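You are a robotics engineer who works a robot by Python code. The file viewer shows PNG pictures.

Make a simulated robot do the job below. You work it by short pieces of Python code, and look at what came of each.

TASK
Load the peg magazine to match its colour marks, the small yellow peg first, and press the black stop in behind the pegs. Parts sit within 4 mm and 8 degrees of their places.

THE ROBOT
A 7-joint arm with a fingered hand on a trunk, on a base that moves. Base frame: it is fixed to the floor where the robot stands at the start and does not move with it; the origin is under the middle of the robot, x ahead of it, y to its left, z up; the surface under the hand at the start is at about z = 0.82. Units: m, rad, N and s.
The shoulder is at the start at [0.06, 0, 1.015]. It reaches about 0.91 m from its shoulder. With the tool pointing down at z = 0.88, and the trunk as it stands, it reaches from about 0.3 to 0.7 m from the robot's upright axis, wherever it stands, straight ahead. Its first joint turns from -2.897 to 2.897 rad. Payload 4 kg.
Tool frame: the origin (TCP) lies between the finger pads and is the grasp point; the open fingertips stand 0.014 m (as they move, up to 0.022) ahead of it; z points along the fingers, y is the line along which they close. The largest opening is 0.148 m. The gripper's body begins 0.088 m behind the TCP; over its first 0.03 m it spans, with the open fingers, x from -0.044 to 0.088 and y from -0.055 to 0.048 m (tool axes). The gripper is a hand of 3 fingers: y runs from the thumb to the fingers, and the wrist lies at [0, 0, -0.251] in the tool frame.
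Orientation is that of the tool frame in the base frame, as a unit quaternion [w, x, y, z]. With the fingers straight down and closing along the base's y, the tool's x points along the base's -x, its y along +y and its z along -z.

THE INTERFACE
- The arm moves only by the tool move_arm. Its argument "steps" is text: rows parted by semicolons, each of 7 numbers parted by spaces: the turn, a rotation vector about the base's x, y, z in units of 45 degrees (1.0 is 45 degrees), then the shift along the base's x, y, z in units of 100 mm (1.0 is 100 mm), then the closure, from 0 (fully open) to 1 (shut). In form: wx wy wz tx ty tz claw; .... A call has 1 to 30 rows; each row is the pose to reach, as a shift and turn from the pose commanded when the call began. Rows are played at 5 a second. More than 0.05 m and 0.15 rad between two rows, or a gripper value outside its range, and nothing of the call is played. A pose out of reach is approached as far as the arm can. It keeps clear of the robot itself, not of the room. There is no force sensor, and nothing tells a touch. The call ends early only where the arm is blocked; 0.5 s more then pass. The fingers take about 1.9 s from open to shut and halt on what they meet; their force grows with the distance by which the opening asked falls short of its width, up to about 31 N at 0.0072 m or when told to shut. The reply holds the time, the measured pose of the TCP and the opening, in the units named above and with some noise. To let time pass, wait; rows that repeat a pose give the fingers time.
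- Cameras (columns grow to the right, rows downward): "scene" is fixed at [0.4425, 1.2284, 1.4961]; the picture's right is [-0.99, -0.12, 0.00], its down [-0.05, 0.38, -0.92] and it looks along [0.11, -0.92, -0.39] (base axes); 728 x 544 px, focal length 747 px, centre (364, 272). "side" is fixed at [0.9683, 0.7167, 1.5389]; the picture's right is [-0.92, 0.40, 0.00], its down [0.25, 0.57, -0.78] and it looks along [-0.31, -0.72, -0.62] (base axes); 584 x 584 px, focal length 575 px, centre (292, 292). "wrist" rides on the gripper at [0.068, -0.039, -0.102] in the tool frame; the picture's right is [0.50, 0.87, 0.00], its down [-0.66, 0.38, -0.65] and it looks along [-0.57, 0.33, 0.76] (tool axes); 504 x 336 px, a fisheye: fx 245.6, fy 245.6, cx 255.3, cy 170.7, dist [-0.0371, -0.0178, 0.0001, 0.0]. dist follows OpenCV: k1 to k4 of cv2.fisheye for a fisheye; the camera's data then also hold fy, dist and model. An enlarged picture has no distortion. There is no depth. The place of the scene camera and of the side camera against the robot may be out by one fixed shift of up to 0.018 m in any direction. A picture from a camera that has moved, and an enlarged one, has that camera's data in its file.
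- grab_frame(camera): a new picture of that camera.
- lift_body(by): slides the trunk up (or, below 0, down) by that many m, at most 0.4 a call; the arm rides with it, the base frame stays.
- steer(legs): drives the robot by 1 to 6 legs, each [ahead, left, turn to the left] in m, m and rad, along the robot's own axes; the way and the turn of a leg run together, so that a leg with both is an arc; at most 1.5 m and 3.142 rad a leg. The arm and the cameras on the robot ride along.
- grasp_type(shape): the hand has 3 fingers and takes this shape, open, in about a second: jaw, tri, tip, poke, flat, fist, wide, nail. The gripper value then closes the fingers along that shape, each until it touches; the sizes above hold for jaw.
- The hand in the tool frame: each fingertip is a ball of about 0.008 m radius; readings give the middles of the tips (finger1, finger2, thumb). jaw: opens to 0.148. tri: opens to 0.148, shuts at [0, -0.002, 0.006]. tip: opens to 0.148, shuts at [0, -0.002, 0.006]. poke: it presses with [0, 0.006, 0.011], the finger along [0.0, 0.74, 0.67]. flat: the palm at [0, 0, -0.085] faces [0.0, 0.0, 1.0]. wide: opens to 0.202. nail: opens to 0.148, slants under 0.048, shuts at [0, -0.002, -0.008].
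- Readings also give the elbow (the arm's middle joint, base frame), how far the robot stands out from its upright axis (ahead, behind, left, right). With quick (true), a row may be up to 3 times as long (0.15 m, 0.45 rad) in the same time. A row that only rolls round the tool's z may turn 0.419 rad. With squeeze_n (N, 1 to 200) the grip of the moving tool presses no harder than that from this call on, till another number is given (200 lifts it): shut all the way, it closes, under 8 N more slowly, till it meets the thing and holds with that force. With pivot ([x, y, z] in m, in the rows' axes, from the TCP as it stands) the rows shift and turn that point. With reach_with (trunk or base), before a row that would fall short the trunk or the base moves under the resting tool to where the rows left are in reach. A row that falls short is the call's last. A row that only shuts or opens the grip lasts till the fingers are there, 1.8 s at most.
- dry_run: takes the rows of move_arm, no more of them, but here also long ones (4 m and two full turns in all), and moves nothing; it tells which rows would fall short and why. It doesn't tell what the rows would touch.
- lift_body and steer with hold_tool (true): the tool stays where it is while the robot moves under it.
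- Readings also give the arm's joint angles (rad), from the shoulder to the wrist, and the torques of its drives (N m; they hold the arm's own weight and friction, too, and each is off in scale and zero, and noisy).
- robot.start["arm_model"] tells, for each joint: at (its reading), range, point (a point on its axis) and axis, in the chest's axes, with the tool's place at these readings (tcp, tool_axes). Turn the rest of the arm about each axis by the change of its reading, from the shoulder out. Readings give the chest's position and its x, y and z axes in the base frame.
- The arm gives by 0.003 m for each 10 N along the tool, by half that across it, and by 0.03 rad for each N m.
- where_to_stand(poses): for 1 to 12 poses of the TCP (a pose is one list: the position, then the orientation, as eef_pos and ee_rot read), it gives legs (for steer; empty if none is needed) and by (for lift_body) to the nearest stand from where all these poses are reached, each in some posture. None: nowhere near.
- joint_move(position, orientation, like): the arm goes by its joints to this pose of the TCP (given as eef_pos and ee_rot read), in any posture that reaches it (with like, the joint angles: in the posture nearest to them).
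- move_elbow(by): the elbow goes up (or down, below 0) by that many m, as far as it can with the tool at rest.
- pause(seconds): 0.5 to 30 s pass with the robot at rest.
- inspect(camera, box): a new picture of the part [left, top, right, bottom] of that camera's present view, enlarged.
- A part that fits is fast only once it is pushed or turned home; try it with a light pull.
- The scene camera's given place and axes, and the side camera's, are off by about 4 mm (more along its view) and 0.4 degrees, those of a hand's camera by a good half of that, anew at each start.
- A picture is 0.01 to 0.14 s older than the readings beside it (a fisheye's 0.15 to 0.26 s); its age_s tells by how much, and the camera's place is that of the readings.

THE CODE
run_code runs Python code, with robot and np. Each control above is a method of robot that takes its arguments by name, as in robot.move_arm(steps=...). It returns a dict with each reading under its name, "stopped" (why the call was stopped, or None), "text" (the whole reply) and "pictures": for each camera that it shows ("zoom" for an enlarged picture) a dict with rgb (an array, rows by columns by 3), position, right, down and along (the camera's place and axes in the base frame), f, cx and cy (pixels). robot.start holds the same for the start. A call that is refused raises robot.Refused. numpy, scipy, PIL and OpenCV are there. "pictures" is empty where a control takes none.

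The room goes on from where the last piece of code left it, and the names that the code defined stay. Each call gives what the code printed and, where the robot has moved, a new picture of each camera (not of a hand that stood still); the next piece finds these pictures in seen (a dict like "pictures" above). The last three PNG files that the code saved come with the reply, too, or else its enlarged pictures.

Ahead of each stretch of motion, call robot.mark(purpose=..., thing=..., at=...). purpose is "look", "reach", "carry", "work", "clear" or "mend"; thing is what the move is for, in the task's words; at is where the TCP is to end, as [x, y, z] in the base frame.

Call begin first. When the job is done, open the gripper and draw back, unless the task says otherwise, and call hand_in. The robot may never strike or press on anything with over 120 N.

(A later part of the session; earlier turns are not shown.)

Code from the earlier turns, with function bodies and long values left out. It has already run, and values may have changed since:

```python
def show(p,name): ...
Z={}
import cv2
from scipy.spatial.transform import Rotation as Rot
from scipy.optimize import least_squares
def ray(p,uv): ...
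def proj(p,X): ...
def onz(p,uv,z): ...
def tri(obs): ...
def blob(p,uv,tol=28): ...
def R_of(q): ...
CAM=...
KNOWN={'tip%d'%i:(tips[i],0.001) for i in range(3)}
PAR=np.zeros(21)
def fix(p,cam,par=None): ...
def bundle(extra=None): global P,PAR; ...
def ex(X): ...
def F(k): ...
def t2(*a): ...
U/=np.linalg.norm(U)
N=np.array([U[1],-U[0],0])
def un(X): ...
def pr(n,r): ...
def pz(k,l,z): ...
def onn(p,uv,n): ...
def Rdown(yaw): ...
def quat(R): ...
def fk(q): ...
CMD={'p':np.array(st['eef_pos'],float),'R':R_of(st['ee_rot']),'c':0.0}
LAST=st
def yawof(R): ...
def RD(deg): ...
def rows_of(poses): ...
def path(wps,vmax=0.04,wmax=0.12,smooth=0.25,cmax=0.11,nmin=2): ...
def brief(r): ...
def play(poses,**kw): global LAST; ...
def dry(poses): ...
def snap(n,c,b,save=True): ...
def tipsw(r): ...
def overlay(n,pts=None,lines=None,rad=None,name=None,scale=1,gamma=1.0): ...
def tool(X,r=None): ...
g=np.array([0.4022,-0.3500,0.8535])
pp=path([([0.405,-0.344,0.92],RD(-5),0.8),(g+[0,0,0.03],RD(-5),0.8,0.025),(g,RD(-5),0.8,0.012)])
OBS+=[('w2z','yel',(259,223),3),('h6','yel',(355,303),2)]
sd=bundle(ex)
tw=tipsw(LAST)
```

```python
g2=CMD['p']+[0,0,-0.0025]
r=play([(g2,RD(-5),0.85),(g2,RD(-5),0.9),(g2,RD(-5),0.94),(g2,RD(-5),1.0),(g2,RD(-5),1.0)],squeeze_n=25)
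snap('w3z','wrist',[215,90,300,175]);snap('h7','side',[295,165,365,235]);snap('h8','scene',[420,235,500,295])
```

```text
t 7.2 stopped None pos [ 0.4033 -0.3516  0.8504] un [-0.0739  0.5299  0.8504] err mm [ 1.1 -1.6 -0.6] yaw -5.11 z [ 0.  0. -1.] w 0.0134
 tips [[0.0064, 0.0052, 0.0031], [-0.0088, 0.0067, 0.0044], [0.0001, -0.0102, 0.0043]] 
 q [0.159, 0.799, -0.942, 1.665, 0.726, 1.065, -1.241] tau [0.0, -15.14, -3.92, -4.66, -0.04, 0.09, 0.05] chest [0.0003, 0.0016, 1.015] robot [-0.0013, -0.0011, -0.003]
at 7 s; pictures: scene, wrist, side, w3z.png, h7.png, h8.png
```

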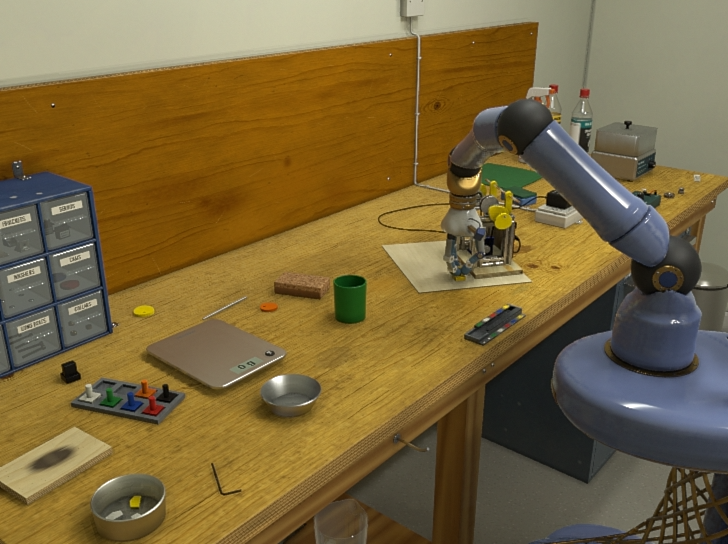

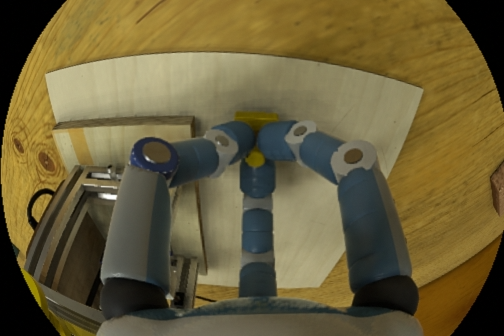

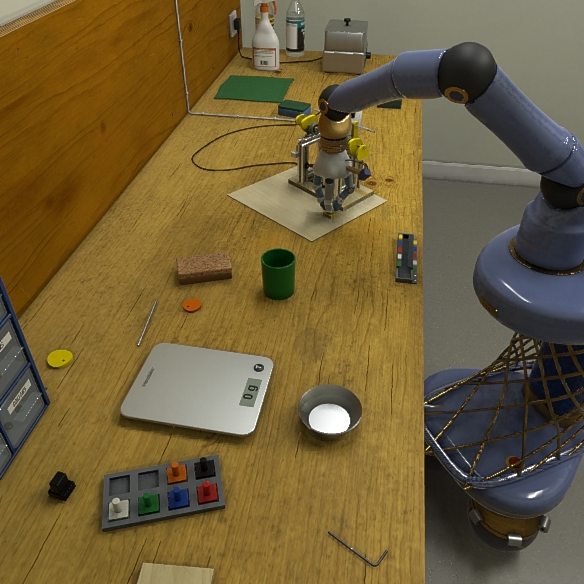

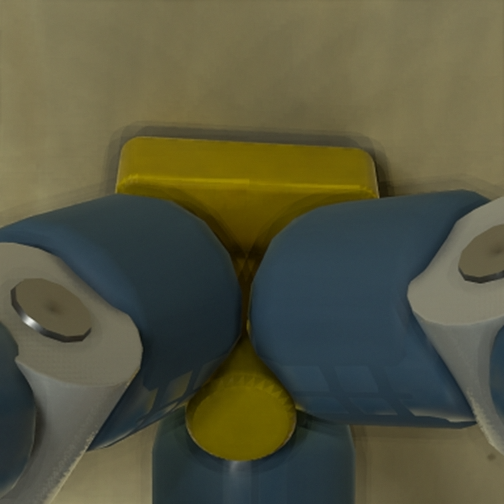

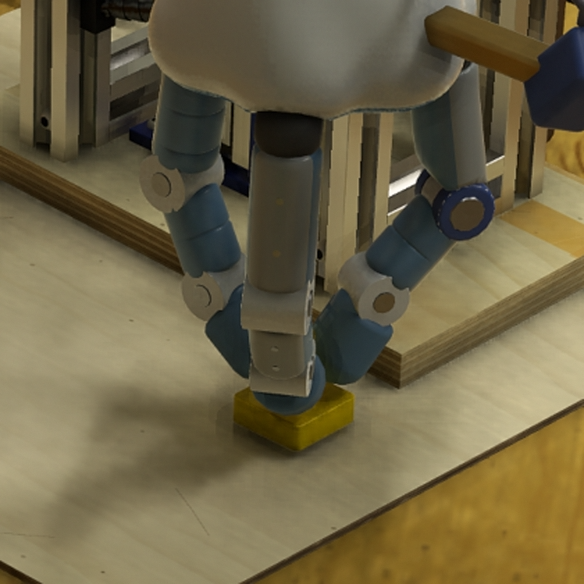

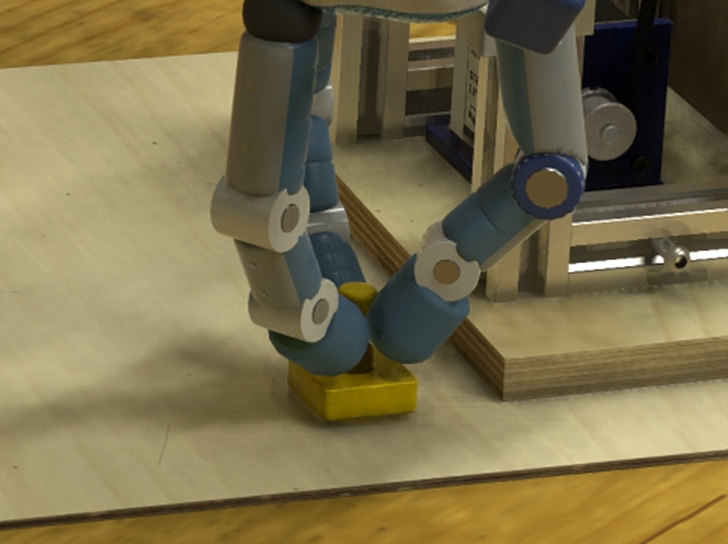

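```python
HOLD_y=LAST
bay=P['m4']+0.025*U-0.0119*N
h=np.array([bay[0],bay[1],0.868]);print(h)
robot.mark(purpose='carry',thing='small yellow peg',at=list(h))
pp=path([(CMD['p']+[0.002,0.004,0.03],RD(-5),1,0.02),([0.40,-0.29,0.90],RD(0),1),([h[0]+0.003,h[1]-0.02,0.895],RD(29.3),1),(h,RD(29.3),1,0.02)])
r=play(pp)
snap('w4z','wrist',[170,40,345,215]);snap('h9','side',[375,230,445,300]);snap('h10','scene',[445,280,535,355])
```

```text
[ 0.366  -0.0752  0.868 ]
t 10.1 stopped None pos [ 0.3657 -0.0758  0.8676] un [0.1365 0.3476 0.8676] err mm [-0.2909 -0.6358 -0.4   ] yaw 29.17 z [-0.0017  0.001  -1.    ] w 0.0001
 tips [[0.006, 0.004, 0.0058], [-0.0057, 0.0044, 0.0059], [0.0004, -0.0055, 0.0063]] 
 q [-0.777, 0.264, -1.112, 2.32, 0.356, 0.737, -1.098] tau [0.61, -6.19, -0.98, -4.65, 0.0, 0.18, -0.02] chest [0.0001, 0.0016, 1.0146] robot [-0.0013, -0.0011, -0.003]
at 10 s; pictures: scene, wrist, side, w4z.png, h9.png, h10.png
```

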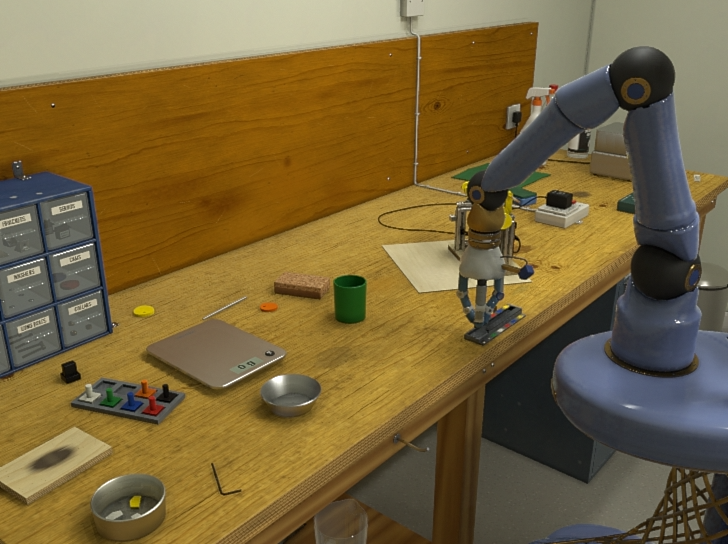

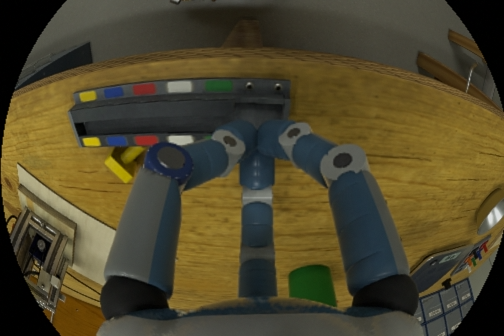

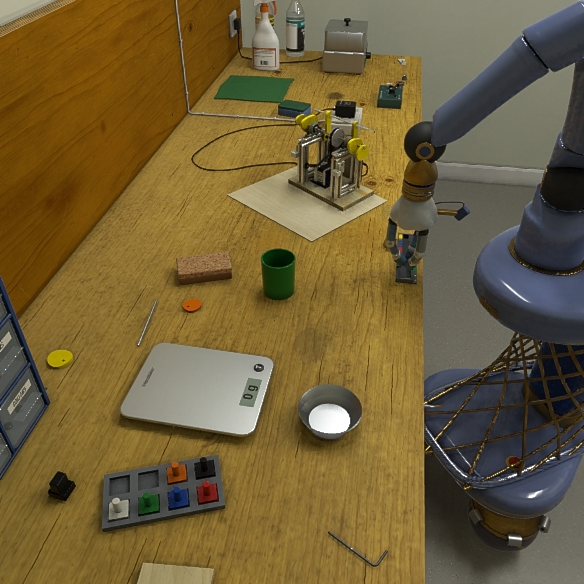

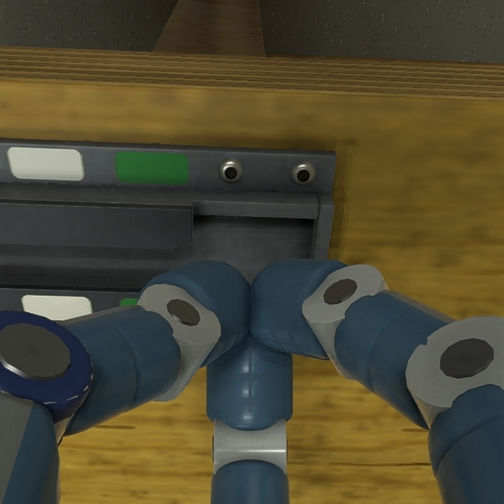

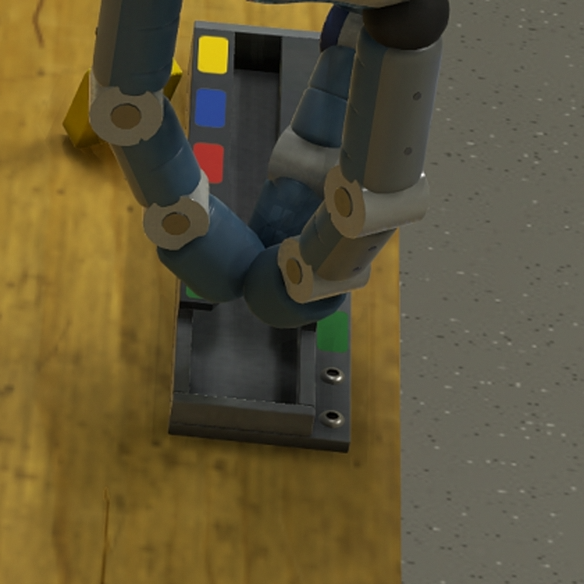

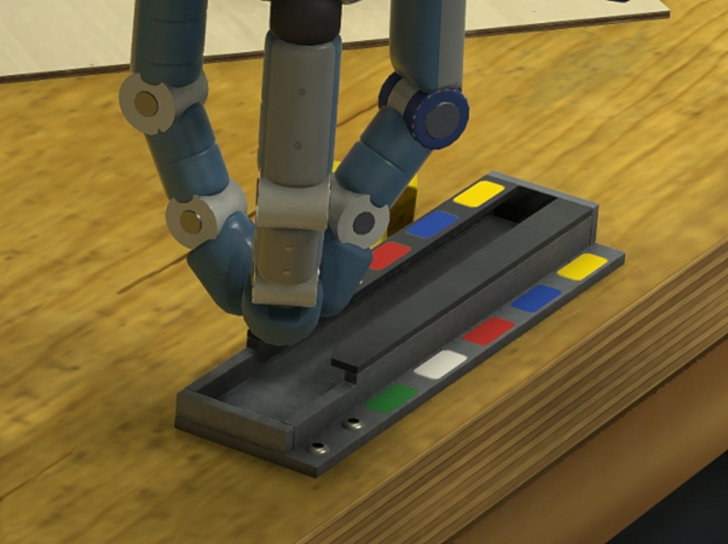

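```python
snap('w5z','wrist',[85,115,175,205]);snap('h11','side',[360,215,420,275]);snap('h12','scene',[465,285,525,330])
print(LAST['text'])
```

```text
time_s: 10.1
eef_pos: [0.3657, -0.0758, 0.8676]
ee_rot: [-0.001, 0.506, 0.862, 0.0]
grip_width: 0.0001
shape: jaw
fingertips: [[0.006, 0.004, 0.0058], [-0.0057, 0.0044, 0.0059], [0.0004, -0.0055, 0.0063]]
joint angles: [-0.777, 0.264, -1.112, 2.32, 0.356, 0.737, -1.098]
joint torques: [0.61, -6.19, -0.98, -4.65, 0.0, 0.18, -0.02]
elbow: [0.1559, 0.0475, 1.3374]
joints allow a turn about the tool's z of: [4.887, -2.094]
trunk travel left (down, up): [-0.45, 0.14]
robot x, y, heading: [-0.0013, -0.0011, -0.003]
stands out: [0.423, 0.34, 0.324, 0.31]
chest position: [0.0001, 0.0016, 1.0146]
chest axes: [[1.0, 0.0, 0.0001], [0.0, 1.0, 0.0], [-0.0001, 0.0, 1.0]]
at 10 s; pictures: w5z.png, h11.png, h12.png
```

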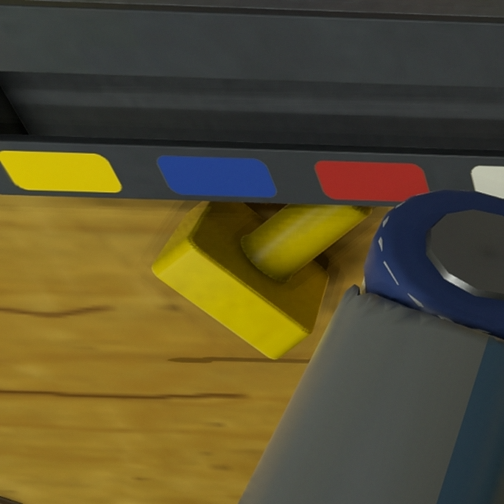

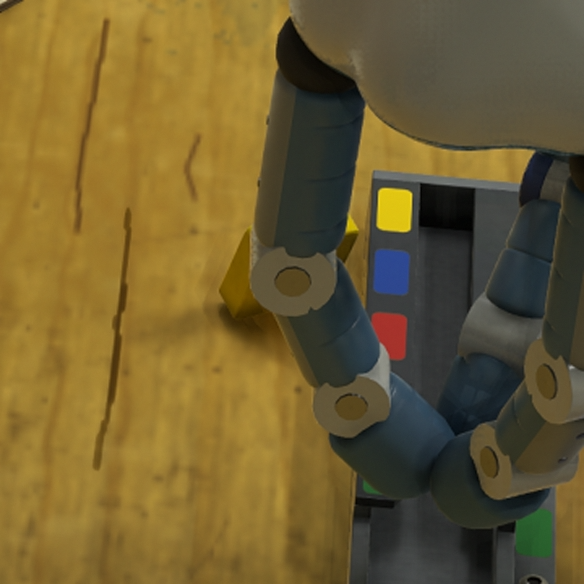

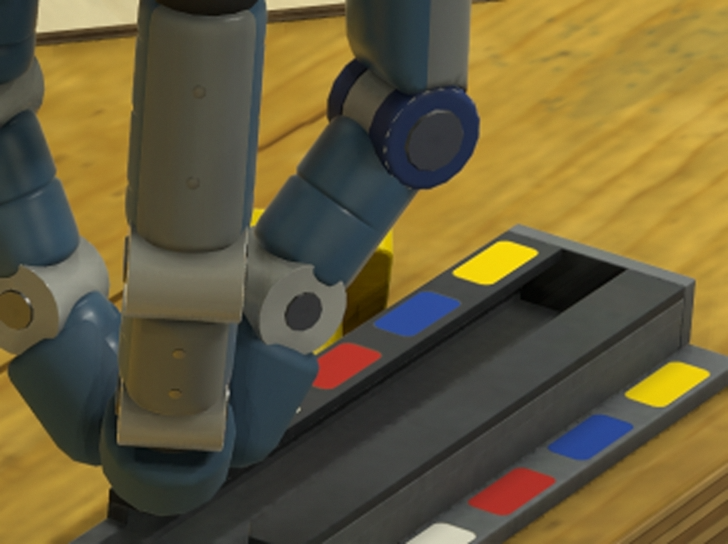

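```python
Z['w4']=seen['wrist'];CAM['w4']='wrist'
for k in ['w4','w4z','w5z','w2z','w3z','w1','w1z']: print(k,Z[k]['position'],Z[k]['along'],Z[k]['f'])
snap('w6z','wrist',[65,60,235,170]);snap('w7z','wrist',[200,70,300,140])
print(Z['w6z']['position'])
overlay('w6z',[P['m%d'%i] for i in range(12)],scale=2,gamma=0.7);overlay('w7z',[P['m%d'%i] for i in range(12)],scale=2,gamma=0.6)
```

```text
w4 [ 0.2971 -0.0351  0.9701] [ 0.5609 -0.3348 -0.7572] 245.6
w4z [ 0.2971 -0.0351  0.9701] [ 0.5609 -0.3348 -0.7572] 592.3
w5z [ 0.2971 -0.0351  0.9701] [ 0.5609 -0.3348 -0.7572] 928.2
w2z [ 0.369  -0.2794  0.954 ] [ 0.2756 -0.5921 -0.7573] 1020.4
w3z [ 0.369  -0.2792  0.9522] [ 0.2761 -0.5941 -0.7556] 1380.7
w1 [ 0.3744 -0.2652  1.0861] [ 0.2747 -0.5923 -0.7574] 245.6
w1z [ 0.3744 -0.2652  1.0861] [ 0.2747 -0.5923 -0.7574] 639.0
[ 0.2971 -0.0351  0.9701]
at 10 s; pictures: w6z.png, w7z.png
```

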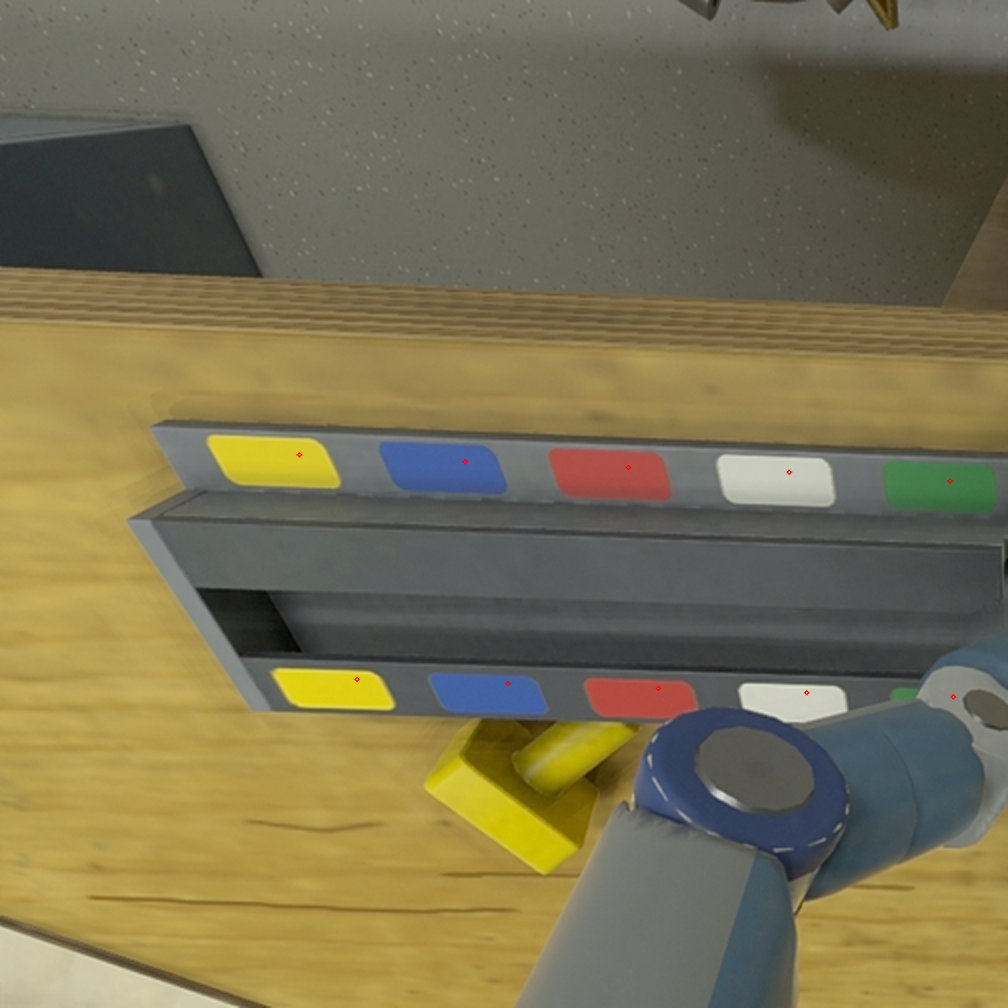

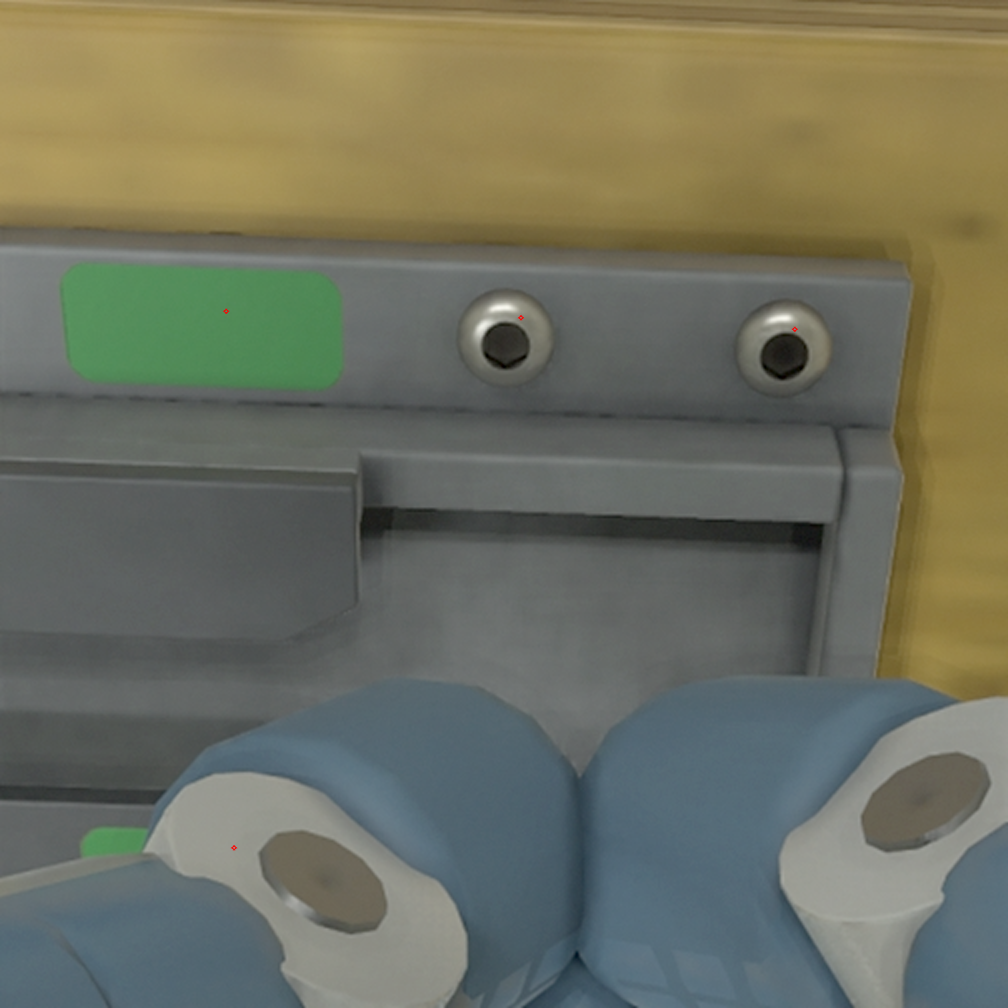

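```python
SH={}   # per-shot wrist pose corrections
def shot(k): return tuple(np.round(Z[k]['position'],4)) if CAM[k]=='wrist' else None
def fix2(k,par=None,sh=None):
    q=fix(Z[k],CAM[k],par); s=(SH if sh is None else sh).get(shot(k))
    if s is not None:
        Rr=Rot.from_rotvec(s[3:]).as_matrix(); piv=q['position']+0.125*q['along']
        q['position']=piv+Rr@(q['position']-piv)+s[:3]
        for a in ['right','down','along']: q[a]=Rr@q[a]
    return q
F=fix2
def bundle(extra=None):
    global PAR,P,SH
    names=sorted({o[1] for o in OBS}); shots=sorted({shot(o[0]) for o in OBS if shot(o[0])})
    X0=[P[n] if n in P else tri([(F(k),uv) for k,m,uv,s in OBS if m==n])[0] for n in names]
    sig=np.array([.008]*3+[.003,.003,.005,.005,.005,.005]*2+[.0015,.0015,.0025,.003,.003,.003]);ns=6*len(shots)
    by={}
    for k,m,uv,s in OBS: by.setdefault(k,[]).append((names.index(m),uv[0],uv[1],s))
    by={k:np.array(v) for k,v in by.items()}
    def res(x):
        par=x[:21];sh=dict(zip(shots,x[21:21+ns].reshape(-1,6)));XX=x[21+ns:].reshape(-1,3);X=dict(zip(names,XX))
        r=[par/sig,x[21:21+ns]/np.tile([.0005]*3+[.0015]*3,len(shots))]
        for k,v in by.items(): r.append(((proj(fix2(k,par,sh),XX[v[:,0].astype(int)])-v[:,1:3])/v[:,3:]).ravel())
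        for n,(v,s) in KNOWN.items():
            if n in X: r.append((X[n]-v)/s)
        if extra: r.append(extra(X))
        return np.concatenate(r)
    s=least_squares(res,np.concatenate([PAR,np.ravel([SH.get(t,np.zeros(6)) for t in shots]),np.ravel(X0)]),x_scale=0.001)
    PAR=s.x[:21];SH=dict(zip(shots,s.x[21:21+ns].reshape(-1,6)));P=dict(zip(names,s.x[21+ns:].reshape(-1,3)))
    sd=np.sqrt(np.diag(np.linalg.inv(s.jac.T@s.jac)))
    print('cost',s.cost,len(s.fun)-len(s.x));print(PAR[:3],PAR[3:9],PAR[9:15],PAR[15:],sd[15:21])
    for t in SH: print(t,SH[t])
    return dict(zip(names,sd[21+ns:].reshape(-1,3)))
def mark_c(k,uv,tol=40):
    # centroid of a flat mark, perspective-corrected
    p=Z[k];im=cv2.GaussianBlur(np.asarray(p['rgb']).astype(np.float32),(0,0),0.7)
    u,v=int(uv[0]),int(uv[1]); c=im[v-2:v+3,u-2:u+3].reshape(-1,3).mean(0)
    m=(np.linalg.norm(im-c,axis=2)<tol).astype(np.uint8); n,l=cv2.connectedComponents(m)
    vv,uu=np.nonzero(l==l[v,u])
    D=np.outer((uu-p['cx'])/p['f'],p['right'])+np.outer((vv-p['cy'])/p['f'],p['down'])+p['along']
    w=1/np.abs(D[:,2])**3
    return ((uu*0+0)*0).sum()+proj(p,p['position']+((D/np.abs(D[:,2:]))*w[:,None]).sum(0)/w.sum())[0],len(uu)
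for m,uv in [(5,(136,230)),(6,(221,234)),(7,(305,237)),(8,(388,240)),(9,(470,243)),(0,(166,344)),(1,(244,347))]:
    c,a=mark_c('w6z',uv,28);print(m,c,a);OBS.append(('w6z','m%d'%m,tuple(c),0.8))
c,a=mark_c('w7z',(101,163),25);print(c,a);OBS.append(('w7z','m9',tuple(c),1.5))
OBS+=[('w7z','m10',(252.5,172),2),('w7z','m11',(392,177.5),2)]
sd=bundle(ex)
U=P['m4']-P['m0']+P['m9']-P['m5'];U[2]=0;U/=np.linalg.norm(U);N=np.array([U[1],-U[0],0]);print(np.degrees(np.arctan2(U[1],U[0])))
for n in P: print(n,P[n],un(P[n]),sd[n])
```

```text
5 [135.5671 228.312 ] 949
6 [220.822  232.7508] 1207
7 [304.7508 235.9266] 1139
8 [386.6574 237.0622] 931
9 [469.5253 242.8283] 1302
0 [166.4864 344.2827] 797
1 [243.9951 346.6631] 918
[100.9972 163.3227] 8110
cost 19.416966230409184 105
[-0.0086 -0.0028  0.0058] [ 0.0008  0.0014 -0.0031 -0.0028  0.0052 -0.0012] [-0.0005 -0.0025  0.001   0.0002  0.0004 -0.0042] [-0.0015  0.0017 -0.0002  0.0012  0.0021 -0.0007] [0.0009 0.0009 0.001  0.0022 0.0021 0.0021]
(np.float64(0.171), np.float64(-0.2573), np.float64(1.2178)) [ 0.      0.0001  0.0002  0.0004 -0.0003  0.0002]
(np.float64(0.2971), np.float64(-0.0351), np.float64(0.9701)) [ 0.0001 -0.0001 -0.0004  0.0002 -0.0003  0.0004]
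(np.float64(0.369), np.float64(-0.2794), np.float64(0.954)) [ 0.0001 -0.0008  0.0006 -0.     -0.      0.    ]
(np.float64(0.3744), np.float64(-0.2652), np.float64(1.0861)) [-0.0003  0.0008 -0.0003  0.001   0.0005 -0.    ]
56.882994906955474
black [0.8806 0.2147 0.8517] [0.6609 0.6203 0.8517] [0.0022 0.0028 0.0022]
blue [0.9273 0.2465 0.8517] [0.7131 0.642  0.8517] [0.0024 0.0029 0.0023]
board [ 0.3637 -0.3579  0.8352] [-0.101   0.5002  0.8352] [0.0007 0.0008 0.0014]
green [0.9666 0.2388 0.8517] [0.7281 0.6791 0.8517] [0.0025 0.003  0.0023]
m0 [ 0.305  -0.1912  0.8368] [0.0065 0.3599 0.8368] [0.0006 0.0007 0.0011]
m1 [ 0.3192 -0.1692  0.8368] [0.0327 0.3598 0.8368] [0.0007 0.0007 0.0011]
m10 [ 0.3439 -0.0685  0.8254] [0.1305 0.3254 0.8254] [0.0008 0.0008 0.0013]
m11 [ 0.3538 -0.0534  0.8254] [0.1486 0.3255 0.8254] [0.0008 0.0009 0.0013]
m2 [ 0.3334 -0.1473  0.8368] [0.0587 0.3597 0.8368] [0.0007 0.0008 0.0011]
m3 [ 0.3476 -0.1255  0.8368] [0.0848 0.3596 0.8368] [0.0007 0.0009 0.0011]
m4 [ 0.3617 -0.1037  0.8368] [0.1107 0.3596 0.8368] [0.0008 0.0009 0.0011]
m5 [ 0.2758 -0.1724  0.8245] [0.0063 0.3252 0.8245] [0.0007 0.0007 0.0011]
m6 [ 0.2903 -0.1506  0.8246] [0.0325 0.3254 0.8246] [0.0007 0.0007 0.0011]
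m7 [ 0.3045 -0.1286  0.8245] [0.0586 0.3253 0.8245] [0.0007 0.0008 0.0011]
m8 [ 0.3183 -0.1067  0.8245] [0.0845 0.3249 0.8245] [0.0007 0.0008 0.0011]
m9 [ 0.3332 -0.085   0.8245] [0.1109 0.3255 0.8245] [0.0007 0.0008 0.0011]
orange [0.9196 0.2071 0.8517] [0.6759 0.6571 0.8517] [0.0023 0.0029 0.0022]
red [0.8881 0.2538 0.8517] [0.6978 0.6052 0.8517] [0.0023 0.0028 0.0022]
tip0 [ 0.1674 -0.1768  1.1107] [-0.0566  0.2368  1.1107] [0.0008 0.0009 0.0008]
tip1 [ 0.3108 -0.1773  1.1101] [0.0213 0.3572 1.1101] [0.0008 0.0009 0.0008]
tip2 [ 0.2397 -0.3006  1.1109] [-0.1208  0.365   1.1109] [0.0008 0.0009 0.0008]
white [1.0055 0.2314 0.8517] [0.7432 0.7158 0.8517] [0.0026 0.003  0.0023]
yel [ 0.402  -0.3491  0.8522] [-0.0728  0.5274  0.8522] [0.0007 0.0008 0.0013]
at 10 s; pictures: none, as the robot has not moved
```

```python
ZT=0.8205
def box(cx,cy,z0,z1,a,b):
    c=np.array([[-a,-b],[a,-b],[a,b],[-a,b],[-a,-b]])/2+[cx,cy]
    L=[np.c_[c,np.full(5,z)] for z in (z0,z1)]
    return L+[np.array([[*c[i],z0],[*c[i],z1]]) for i in range(4)]
def circ(r,z,n=24): t=np.linspace(0,2*np.pi,n+1); return np.c_[r*np.cos(t),r*np.sin(t),np.full(n+1,z)]
PEG=box(0,0,0,0.008,0.0256,0.0256)+[circ(0.005,0.008),circ(0.005,0.028)]
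def place(model,R,t): return [l@R.T+t for l in model]
def lying(x):
    px,py,pz_,psi,tau=x
    zz=np.array([np.cos(psi)*np.cos(tau),np.sin(psi)*np.cos(tau),-np.sin(tau)]);yy=np.array([-np.sin(psi),np.cos(psi),0]);xx=np.cross(yy,zz) # xx points down
    return np.stack([xx,yy,zz],1),np.array([px,py,pz_])
h=0.0125
ob=[('w5z',(-h,h,0.0003),(152,268)),('w5z',(-h,h,0.0077),(190,238)),('w5z',(-h,-h,0.0077),(311,334)),('w5z',(-h,-h,0.0003),(277,359))]
def res(x):
    R,t=lying(x); r=[(proj(F(k),R@np.array(X)+t)[0]-uv)/2 for k,X,uv in ob]
    low=min((R@np.array(X)+t)[2] for X in [(0.0128,0,0.0077),(0.0128,0,0.0003)])
    return np.concatenate(r+[[(low-ZT)/0.0005]])
s=least_squares(res,[0.35,-0.19,0.835,np.radians(100),0.3],x_scale=[.001,.001,.001,.03,.03]);print(s.x,np.degrees(s.x[3:]),s.fun)
LY=s.x;R,t=lying(LY);print('stem tip low',(R@[0.005,0,0.028]+t),un(R@[0.005,0,0.028]+t),'centre',un(t))
for n in ['w5z','h11','h12']: overlay(n,lines=place(PEG,R,t),scale=1.5)
```

```text
[ 0.3366 -0.1908  0.8356  1.5679  0.469 ] [89.8315 26.8695] [ 1.2303 -0.2608 -0.4147  0.9301 -1.038  -0.6175  0.1462 -0.3401  0.4742]
stem tip low [ 0.3366 -0.168   0.8185] [0.0432 0.3738 0.8185] centre [0.0241 0.3861 0.8356]
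at 10 s; pictures: w5z.png, h11.png, h12.png
```

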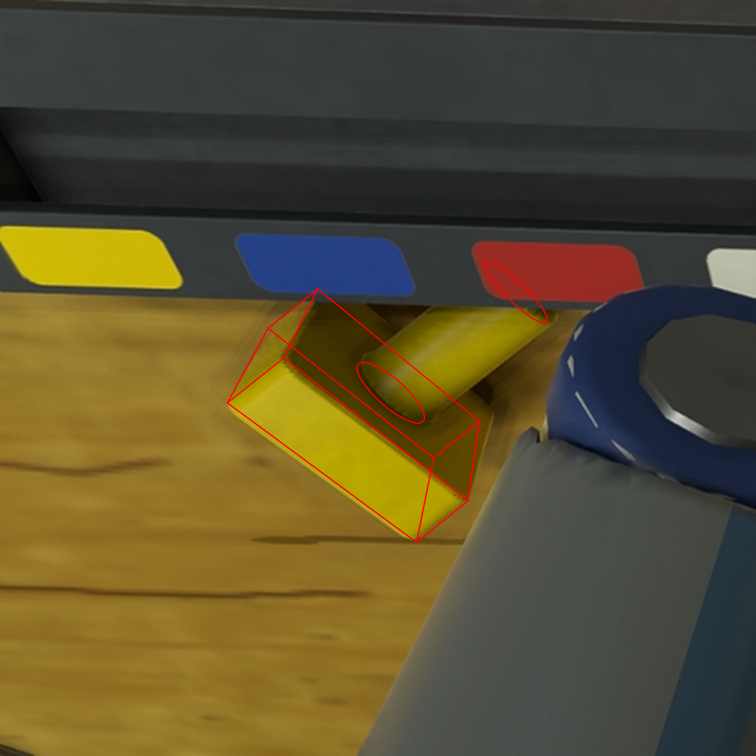

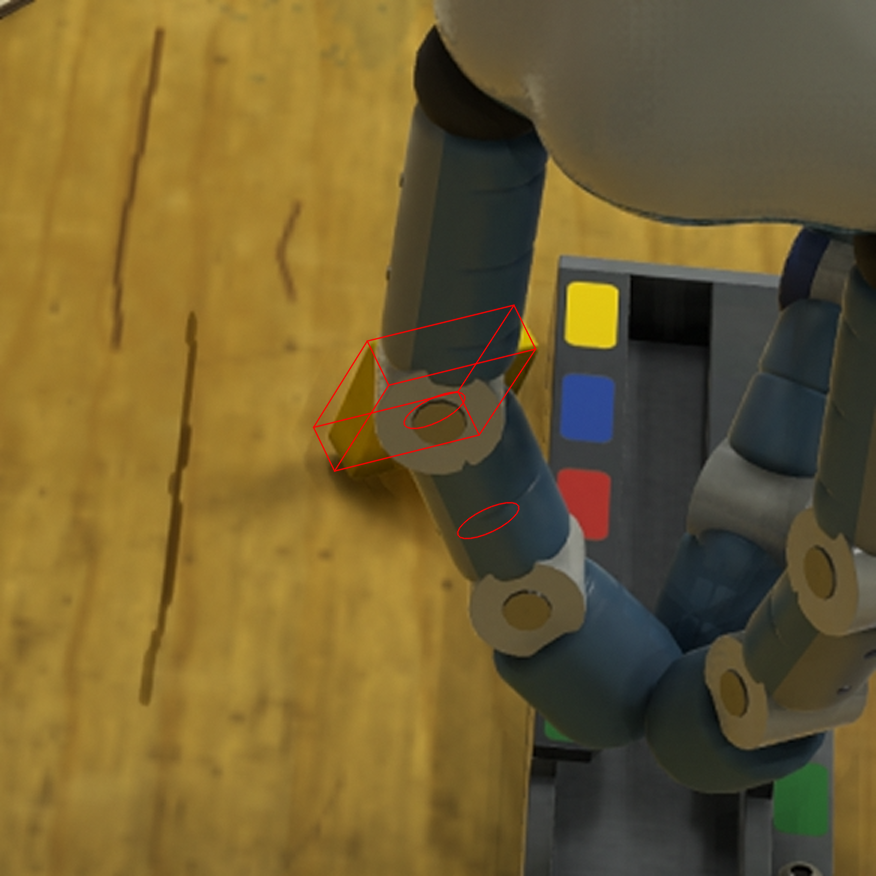

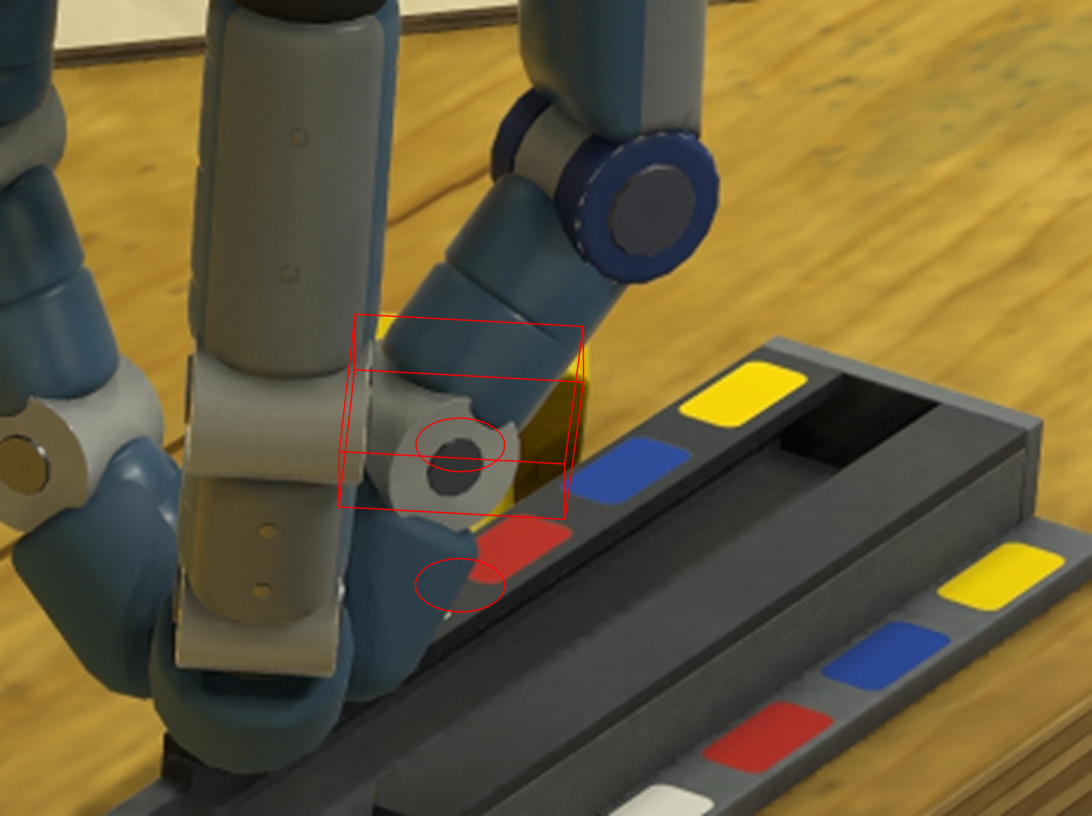

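```python
robot.mark(purpose='mend',thing='small yellow peg',at=[0.336,-0.203,0.856])
c60=1-0.06/0.148
a=np.array([0.336,-0.202,0.856])
pp=path([([0.352,-0.13,0.878],RD(30),0.72),(a+[0,0,0.02],RD(30),c60),(a,RD(30),c60,0.012)],vmax=0.03)
r=play(pp)
print(tipsw(r))
snap('w8z','wrist',[215,70,355,210]);snap('h13','side',[355,205,425,275]);snap('h14','scene',[455,270,535,330])
```

```text
t 12.4 stopped None pos [ 0.3357 -0.203   0.8561] un [0.0134 0.3921 0.8561] err mm [-0.3 -1.   0.1] yaw 29.59 z [-0.0007  0.0027 -1.    ] w 0.0605
 tips [[0.032, 0.0194, 0.0054], [-0.0334, 0.0181, 0.0061], [0.0004, -0.0379, 0.0059]] 
 q [-0.25, 0.382, -1.007, 2.236, 0.478, 0.756, -1.602] tau [-0.38, -8.41, -1.66, -4.4, -0.1, 0.08, 0.06] chest [0.0003, 0.0016, 1.0148] robot [-0.0013, -0.0011, -0.003]
[[ 0.3368 -0.1656  0.8508]
 [ 0.3679 -0.2231  0.8499]
 [ 0.3025 -0.2213  0.8502]]
at 12 s; pictures: scene, wrist, side, w8z.png, h13.png, h14.png
```

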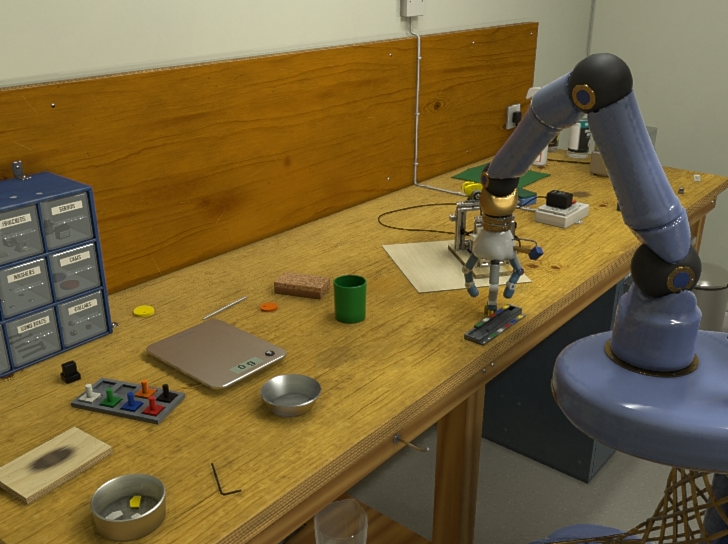

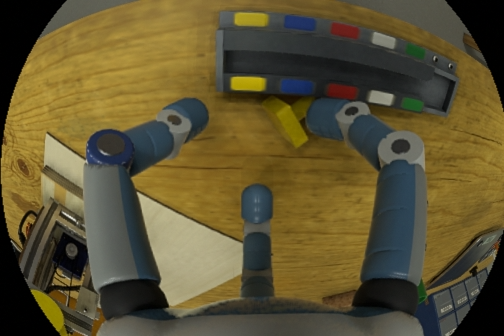

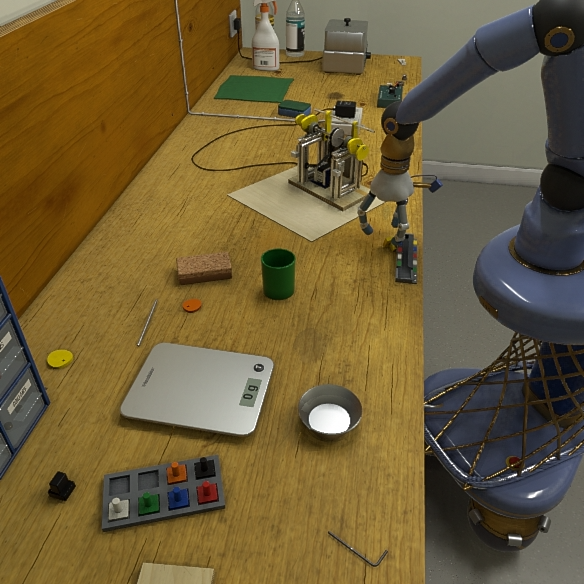

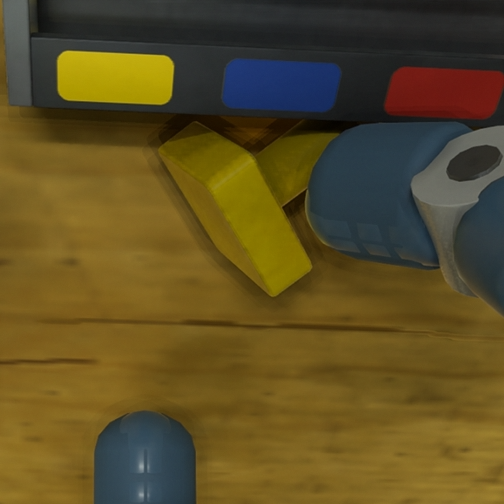

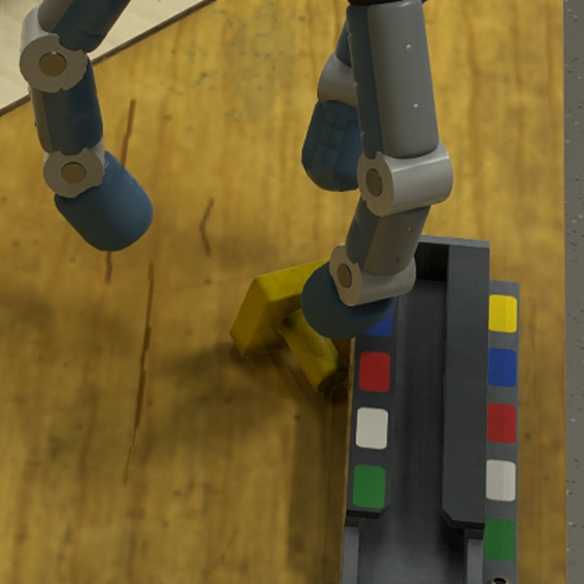

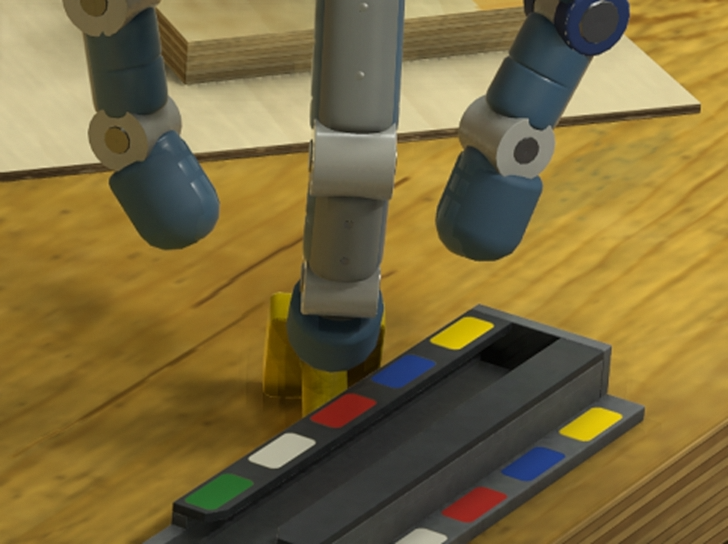

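```python
snap('w9z','wrist',[210,0,465,135],save=False)
Z['w9']=seen['wrist'];CAM['w9']='wrist'
for m in range(10):
    uv=proj(F('w9z'),P['m%d'%m])[0]
    try:
        c,a=mark_c('w9z',uv,30);print(m,uv,c,a);OBS.append(('w9z','m%d'%m,tuple(c),0.8))
    except Exception as e: print(m,e)
for m,uv in [(0,(115,78)),(1,(281,85))]:
    c,a=mark_c('w8z',uv,30);print(m,c,a,proj(F('w8z'),P['m%d'%m])[0]);OBS.append(('w8z','m%d'%m,tuple(c),1.5))
sd=bundle(ex)
U=P['m4']-P['m0']+P['m9']-P['m5'];U[2]=0;U/=np.linalg.norm(U);N=np.array([U[1],-U[0],0]);print(np.degrees(np.arctan2(U[1],U[0])))
for n in ['m0','m4','m5','m9','yel']: print(n,P[n],un(P[n]),sd[n])
ZT=P['m5'][2]-0.004
ob=ob[:4]+[('w8z',(-h,h,0.0003),(211,186)),('w8z',(-h,h,0.0077),(252,155)),('w8z',(-h,-h,0.0077),(313,266)),('w8z',(-h,-h,0.0003),(273,298)),('w8z',(h,h,0.0003),(157,150)),('w8z',(h,h,0.0077),(196,120)),('h13',(h,-h,0.0003),(229,333)),('h13',(h,-h,0.0077),(243,358)),('h13',(-h,-h,0.0003),(255,277))]
s=least_squares(res,LY,x_scale=[.001,.001,.001,.03,.03]);print(s.x,np.degrees(s.x[3:]),s.fun)
LY=s.x;R,t=lying(LY);print('E',R@[-0.0128,0,0.008]+t,'low edge',R@[0.0128,0,0.008]+t,'tip',R@[0.005,0,0.028]+t)
for n in ['w8z','h13','h14']: overlay(n,list(tipsw(LAST)),lines=place(PEG,R,t),rad=0.008,scale=1.5)
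```

```text
0 [ 42.1408 375.1118] [ 42.4721 375.2944] 315
1 [ 87.5338 377.11  ] [ 86.6323 376.9701] 367
2 [132.2523 378.9842] [131.9939 379.314 ] 387
3 [176.2858 380.9915] [175.4242 381.38  ] 329
4 [219.6259 382.8951] [217.9446 383.4548] 418
5 [ 44.0815 298.0695] [ 43.9442 297.4886] 362
6 [ 94.9346 301.5942] [ 94.9849 302.5345] 549
7 [144.9984 304.3749] [144.457  305.5885] 521
8 [194.2373 306.1203] [193.7461 305.6323] 327
9 [242.4569 310.5181] [240.0545 312.2444] 587
0 [114.9475  77.8488] 5189 [112.1683  76.0695]
1 [280.0978  85.1512] 5399 [279.7585  83.4468]
cost 25.17582496894823 129
[-0.0082 -0.0027  0.0062] [ 0.0009  0.0015 -0.0035 -0.003   0.0054 -0.0011] [-0.0007 -0.0025  0.001  -0.0001  0.0008 -0.004 ] [-0.0019  0.0016 -0.0005  0.0014  0.0033 -0.0003] [0.0008 0.0009 0.0009 0.0021 0.002  0.0019]
(np.float64(0.171), np.float64(-0.2573), np.float64(1.2178)) [ 0.0001  0.      0.0001  0.0001 -0.0005 -0.    ]
(np.float64(0.2683), np.float64(-0.1634), np.float64(0.9572)) [-0.0002  0.0001  0.0002  0.0004 -0.0001  0.0005]
(np.float64(0.2971), np.float64(-0.0351), np.float64(0.9701)) [ 0.0002 -0.0001 -0.0005  0.0004 -0.0004  0.0003]
(np.float64(0.369), np.float64(-0.2794), np.float64(0.954)) [ 0.0001 -0.0008  0.0006 -0.     -0.     -0.    ]
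(np.float64(0.3744), np.float64(-0.2652), np.float64(1.0861)) [-0.0003  0.0007 -0.0002  0.0009  0.0005 -0.    ]
56.78776743155833
m0 [ 0.305  -0.1911  0.8367] [0.0072 0.3598 0.8367] [0.0006 0.0007 0.0011]
m4 [ 0.3616 -0.1039  0.8366] [0.1111 0.3594 0.8366] [0.0007 0.0008 0.0011]
m5 [ 0.2756 -0.1724  0.8243] [0.0067 0.325  0.8243] [0.0006 0.0007 0.0011]
m9 [ 0.3332 -0.0852  0.8242] [0.1112 0.3254 0.8242] [0.0007 0.0008 0.0011]
yel [ 0.4018 -0.3492  0.852 ] [-0.072   0.5275  0.852 ] [0.0007 0.0007 0.0012]
[ 0.3363 -0.189   0.8354  1.5745  0.3629] [90.2149 20.792 ] [ 0.9849 -0.3253 -1.1981  1.596  -1.0158  0.1482  0.4302 -0.4259  0.552  -1.3308 -0.8222 -0.1    -0.609   2.2692  2.1696 -1.0475  1.1447 -2.131
 -2.0453  0.6254 -0.3443  0.9786 -1.2649 -0.7856 -0.2882  0.8847  0.7135]
E [ 0.3363 -0.177   0.8445] low edge [ 0.3363 -0.1861  0.8206] tip [ 0.3362 -0.1646  0.8208]
at 12 s; pictures: w8z.png, h13.png, h14.png
```

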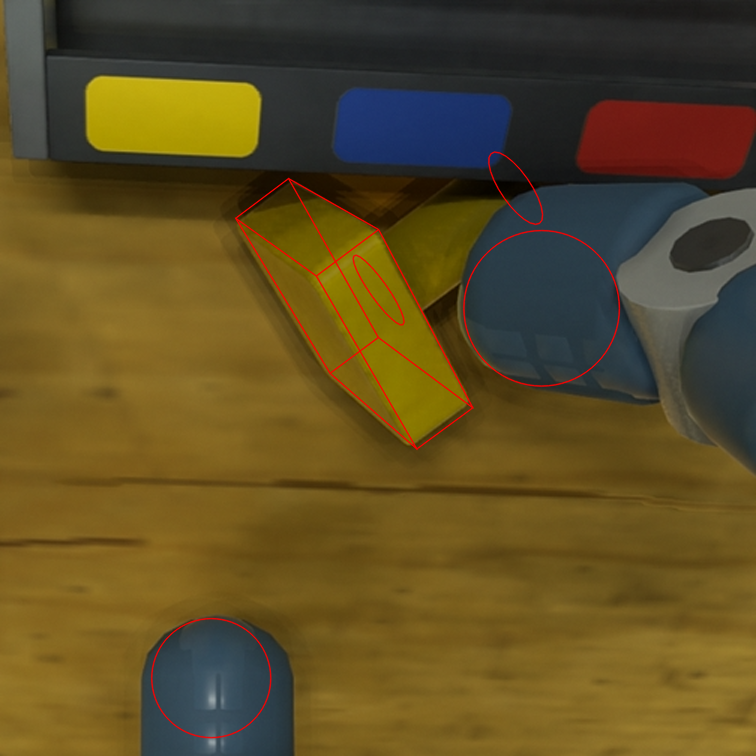

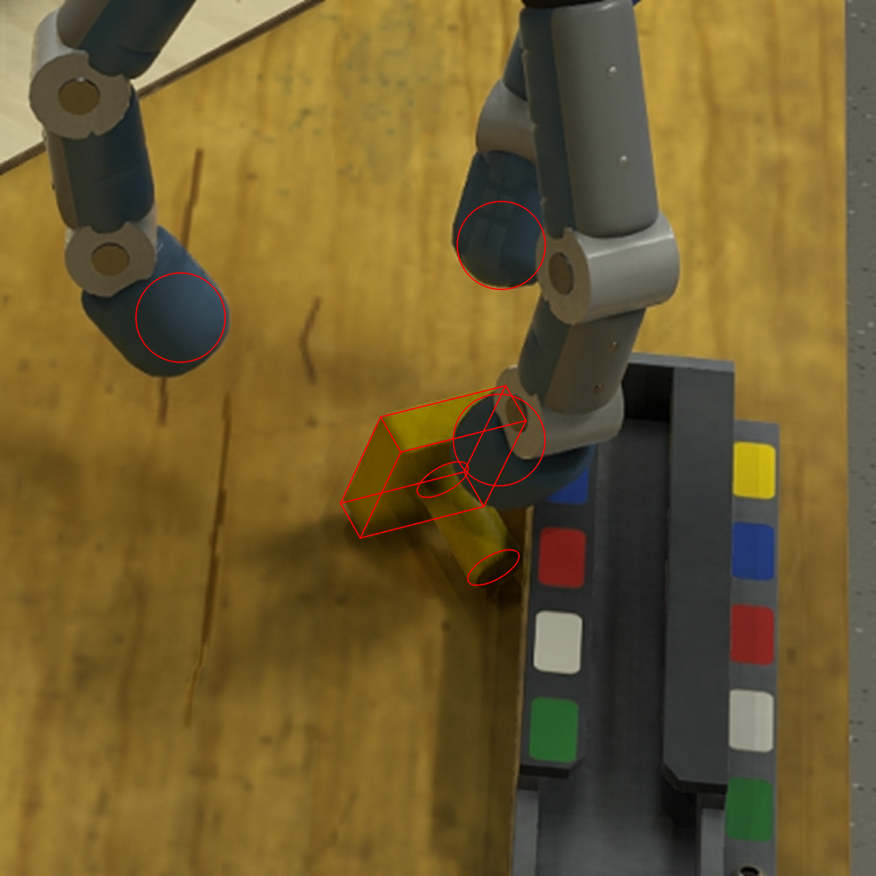

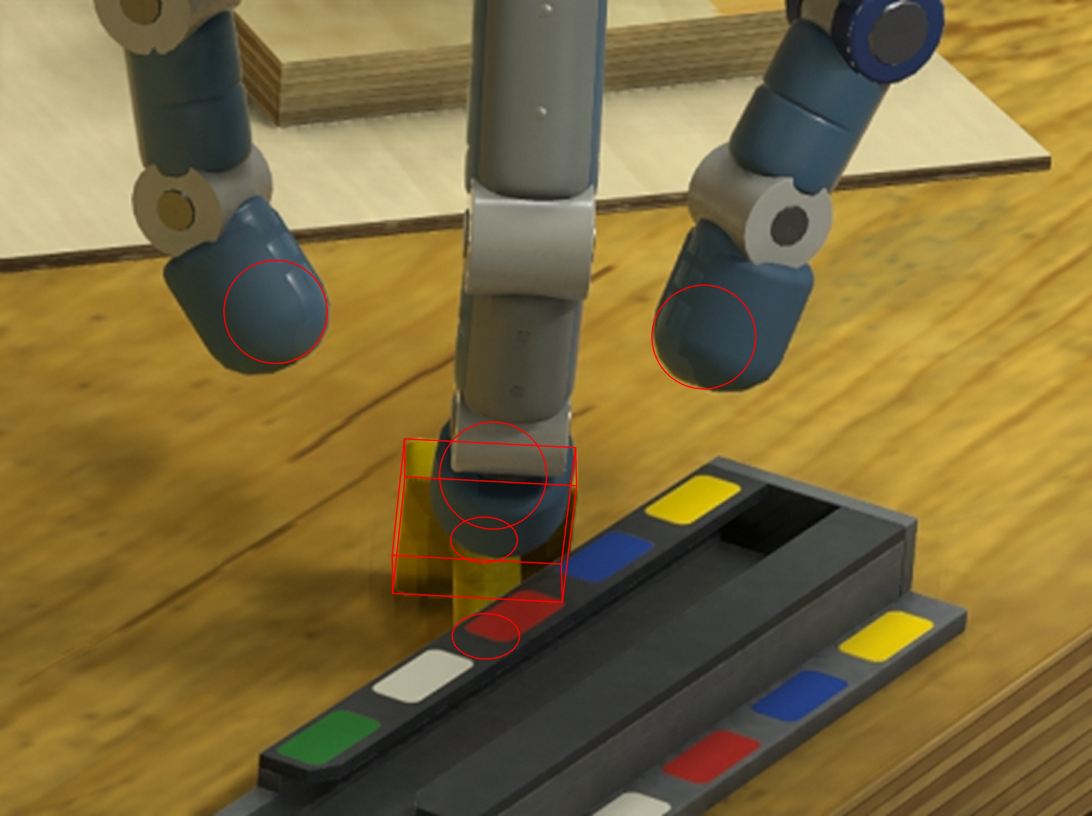

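```python
p0=CMD['p'].copy()
arc=[(17,29.6),(13,29.8),(9,30.8),(5,31.7),(1,32.5),(-3,33.0),(-7,33.0),(-11,33.0),(-14.5,33.2),(-17.5,34.5),(-20,37.5),(-22,42),(-23,47),(-23,52)]
pp=[(p0+[0,(y-20.5)/1000,(H-30.2)/1000],RD(30),c60) for y,H in arc]
r=play(pp)
snap('w10z','wrist',[215,40,355,180]);snap('h15','side',[345,195,415,265]);snap('h16','scene',[455,270,535,330])
```

```text
t 15.6 stopped None pos [ 0.336  -0.2456  0.8777] un [-0.0214  0.4156  0.8777] err mm [-0.  -0.1 -0.1] yaw 29.59 z [-0.0007  0.0027 -1.    ] w 0.0609
 tips [[0.032, 0.0194, 0.0054], [-0.0334, 0.0181, 0.0061], [0.0004, -0.0379, 0.0059]] 
 q [-0.141, 0.412, -1.019, 2.119, 0.469, 0.857, -1.677] tau [-0.54, -9.35, -2.1, -5.02, -0.14, 0.17, 0.04] chest [0.0003, 0.0016, 1.0152] robot [-0.0013, -0.0011, -0.003]
at 16 s; pictures: scene, wrist, side, w10z.png, h15.png, h16.png
```

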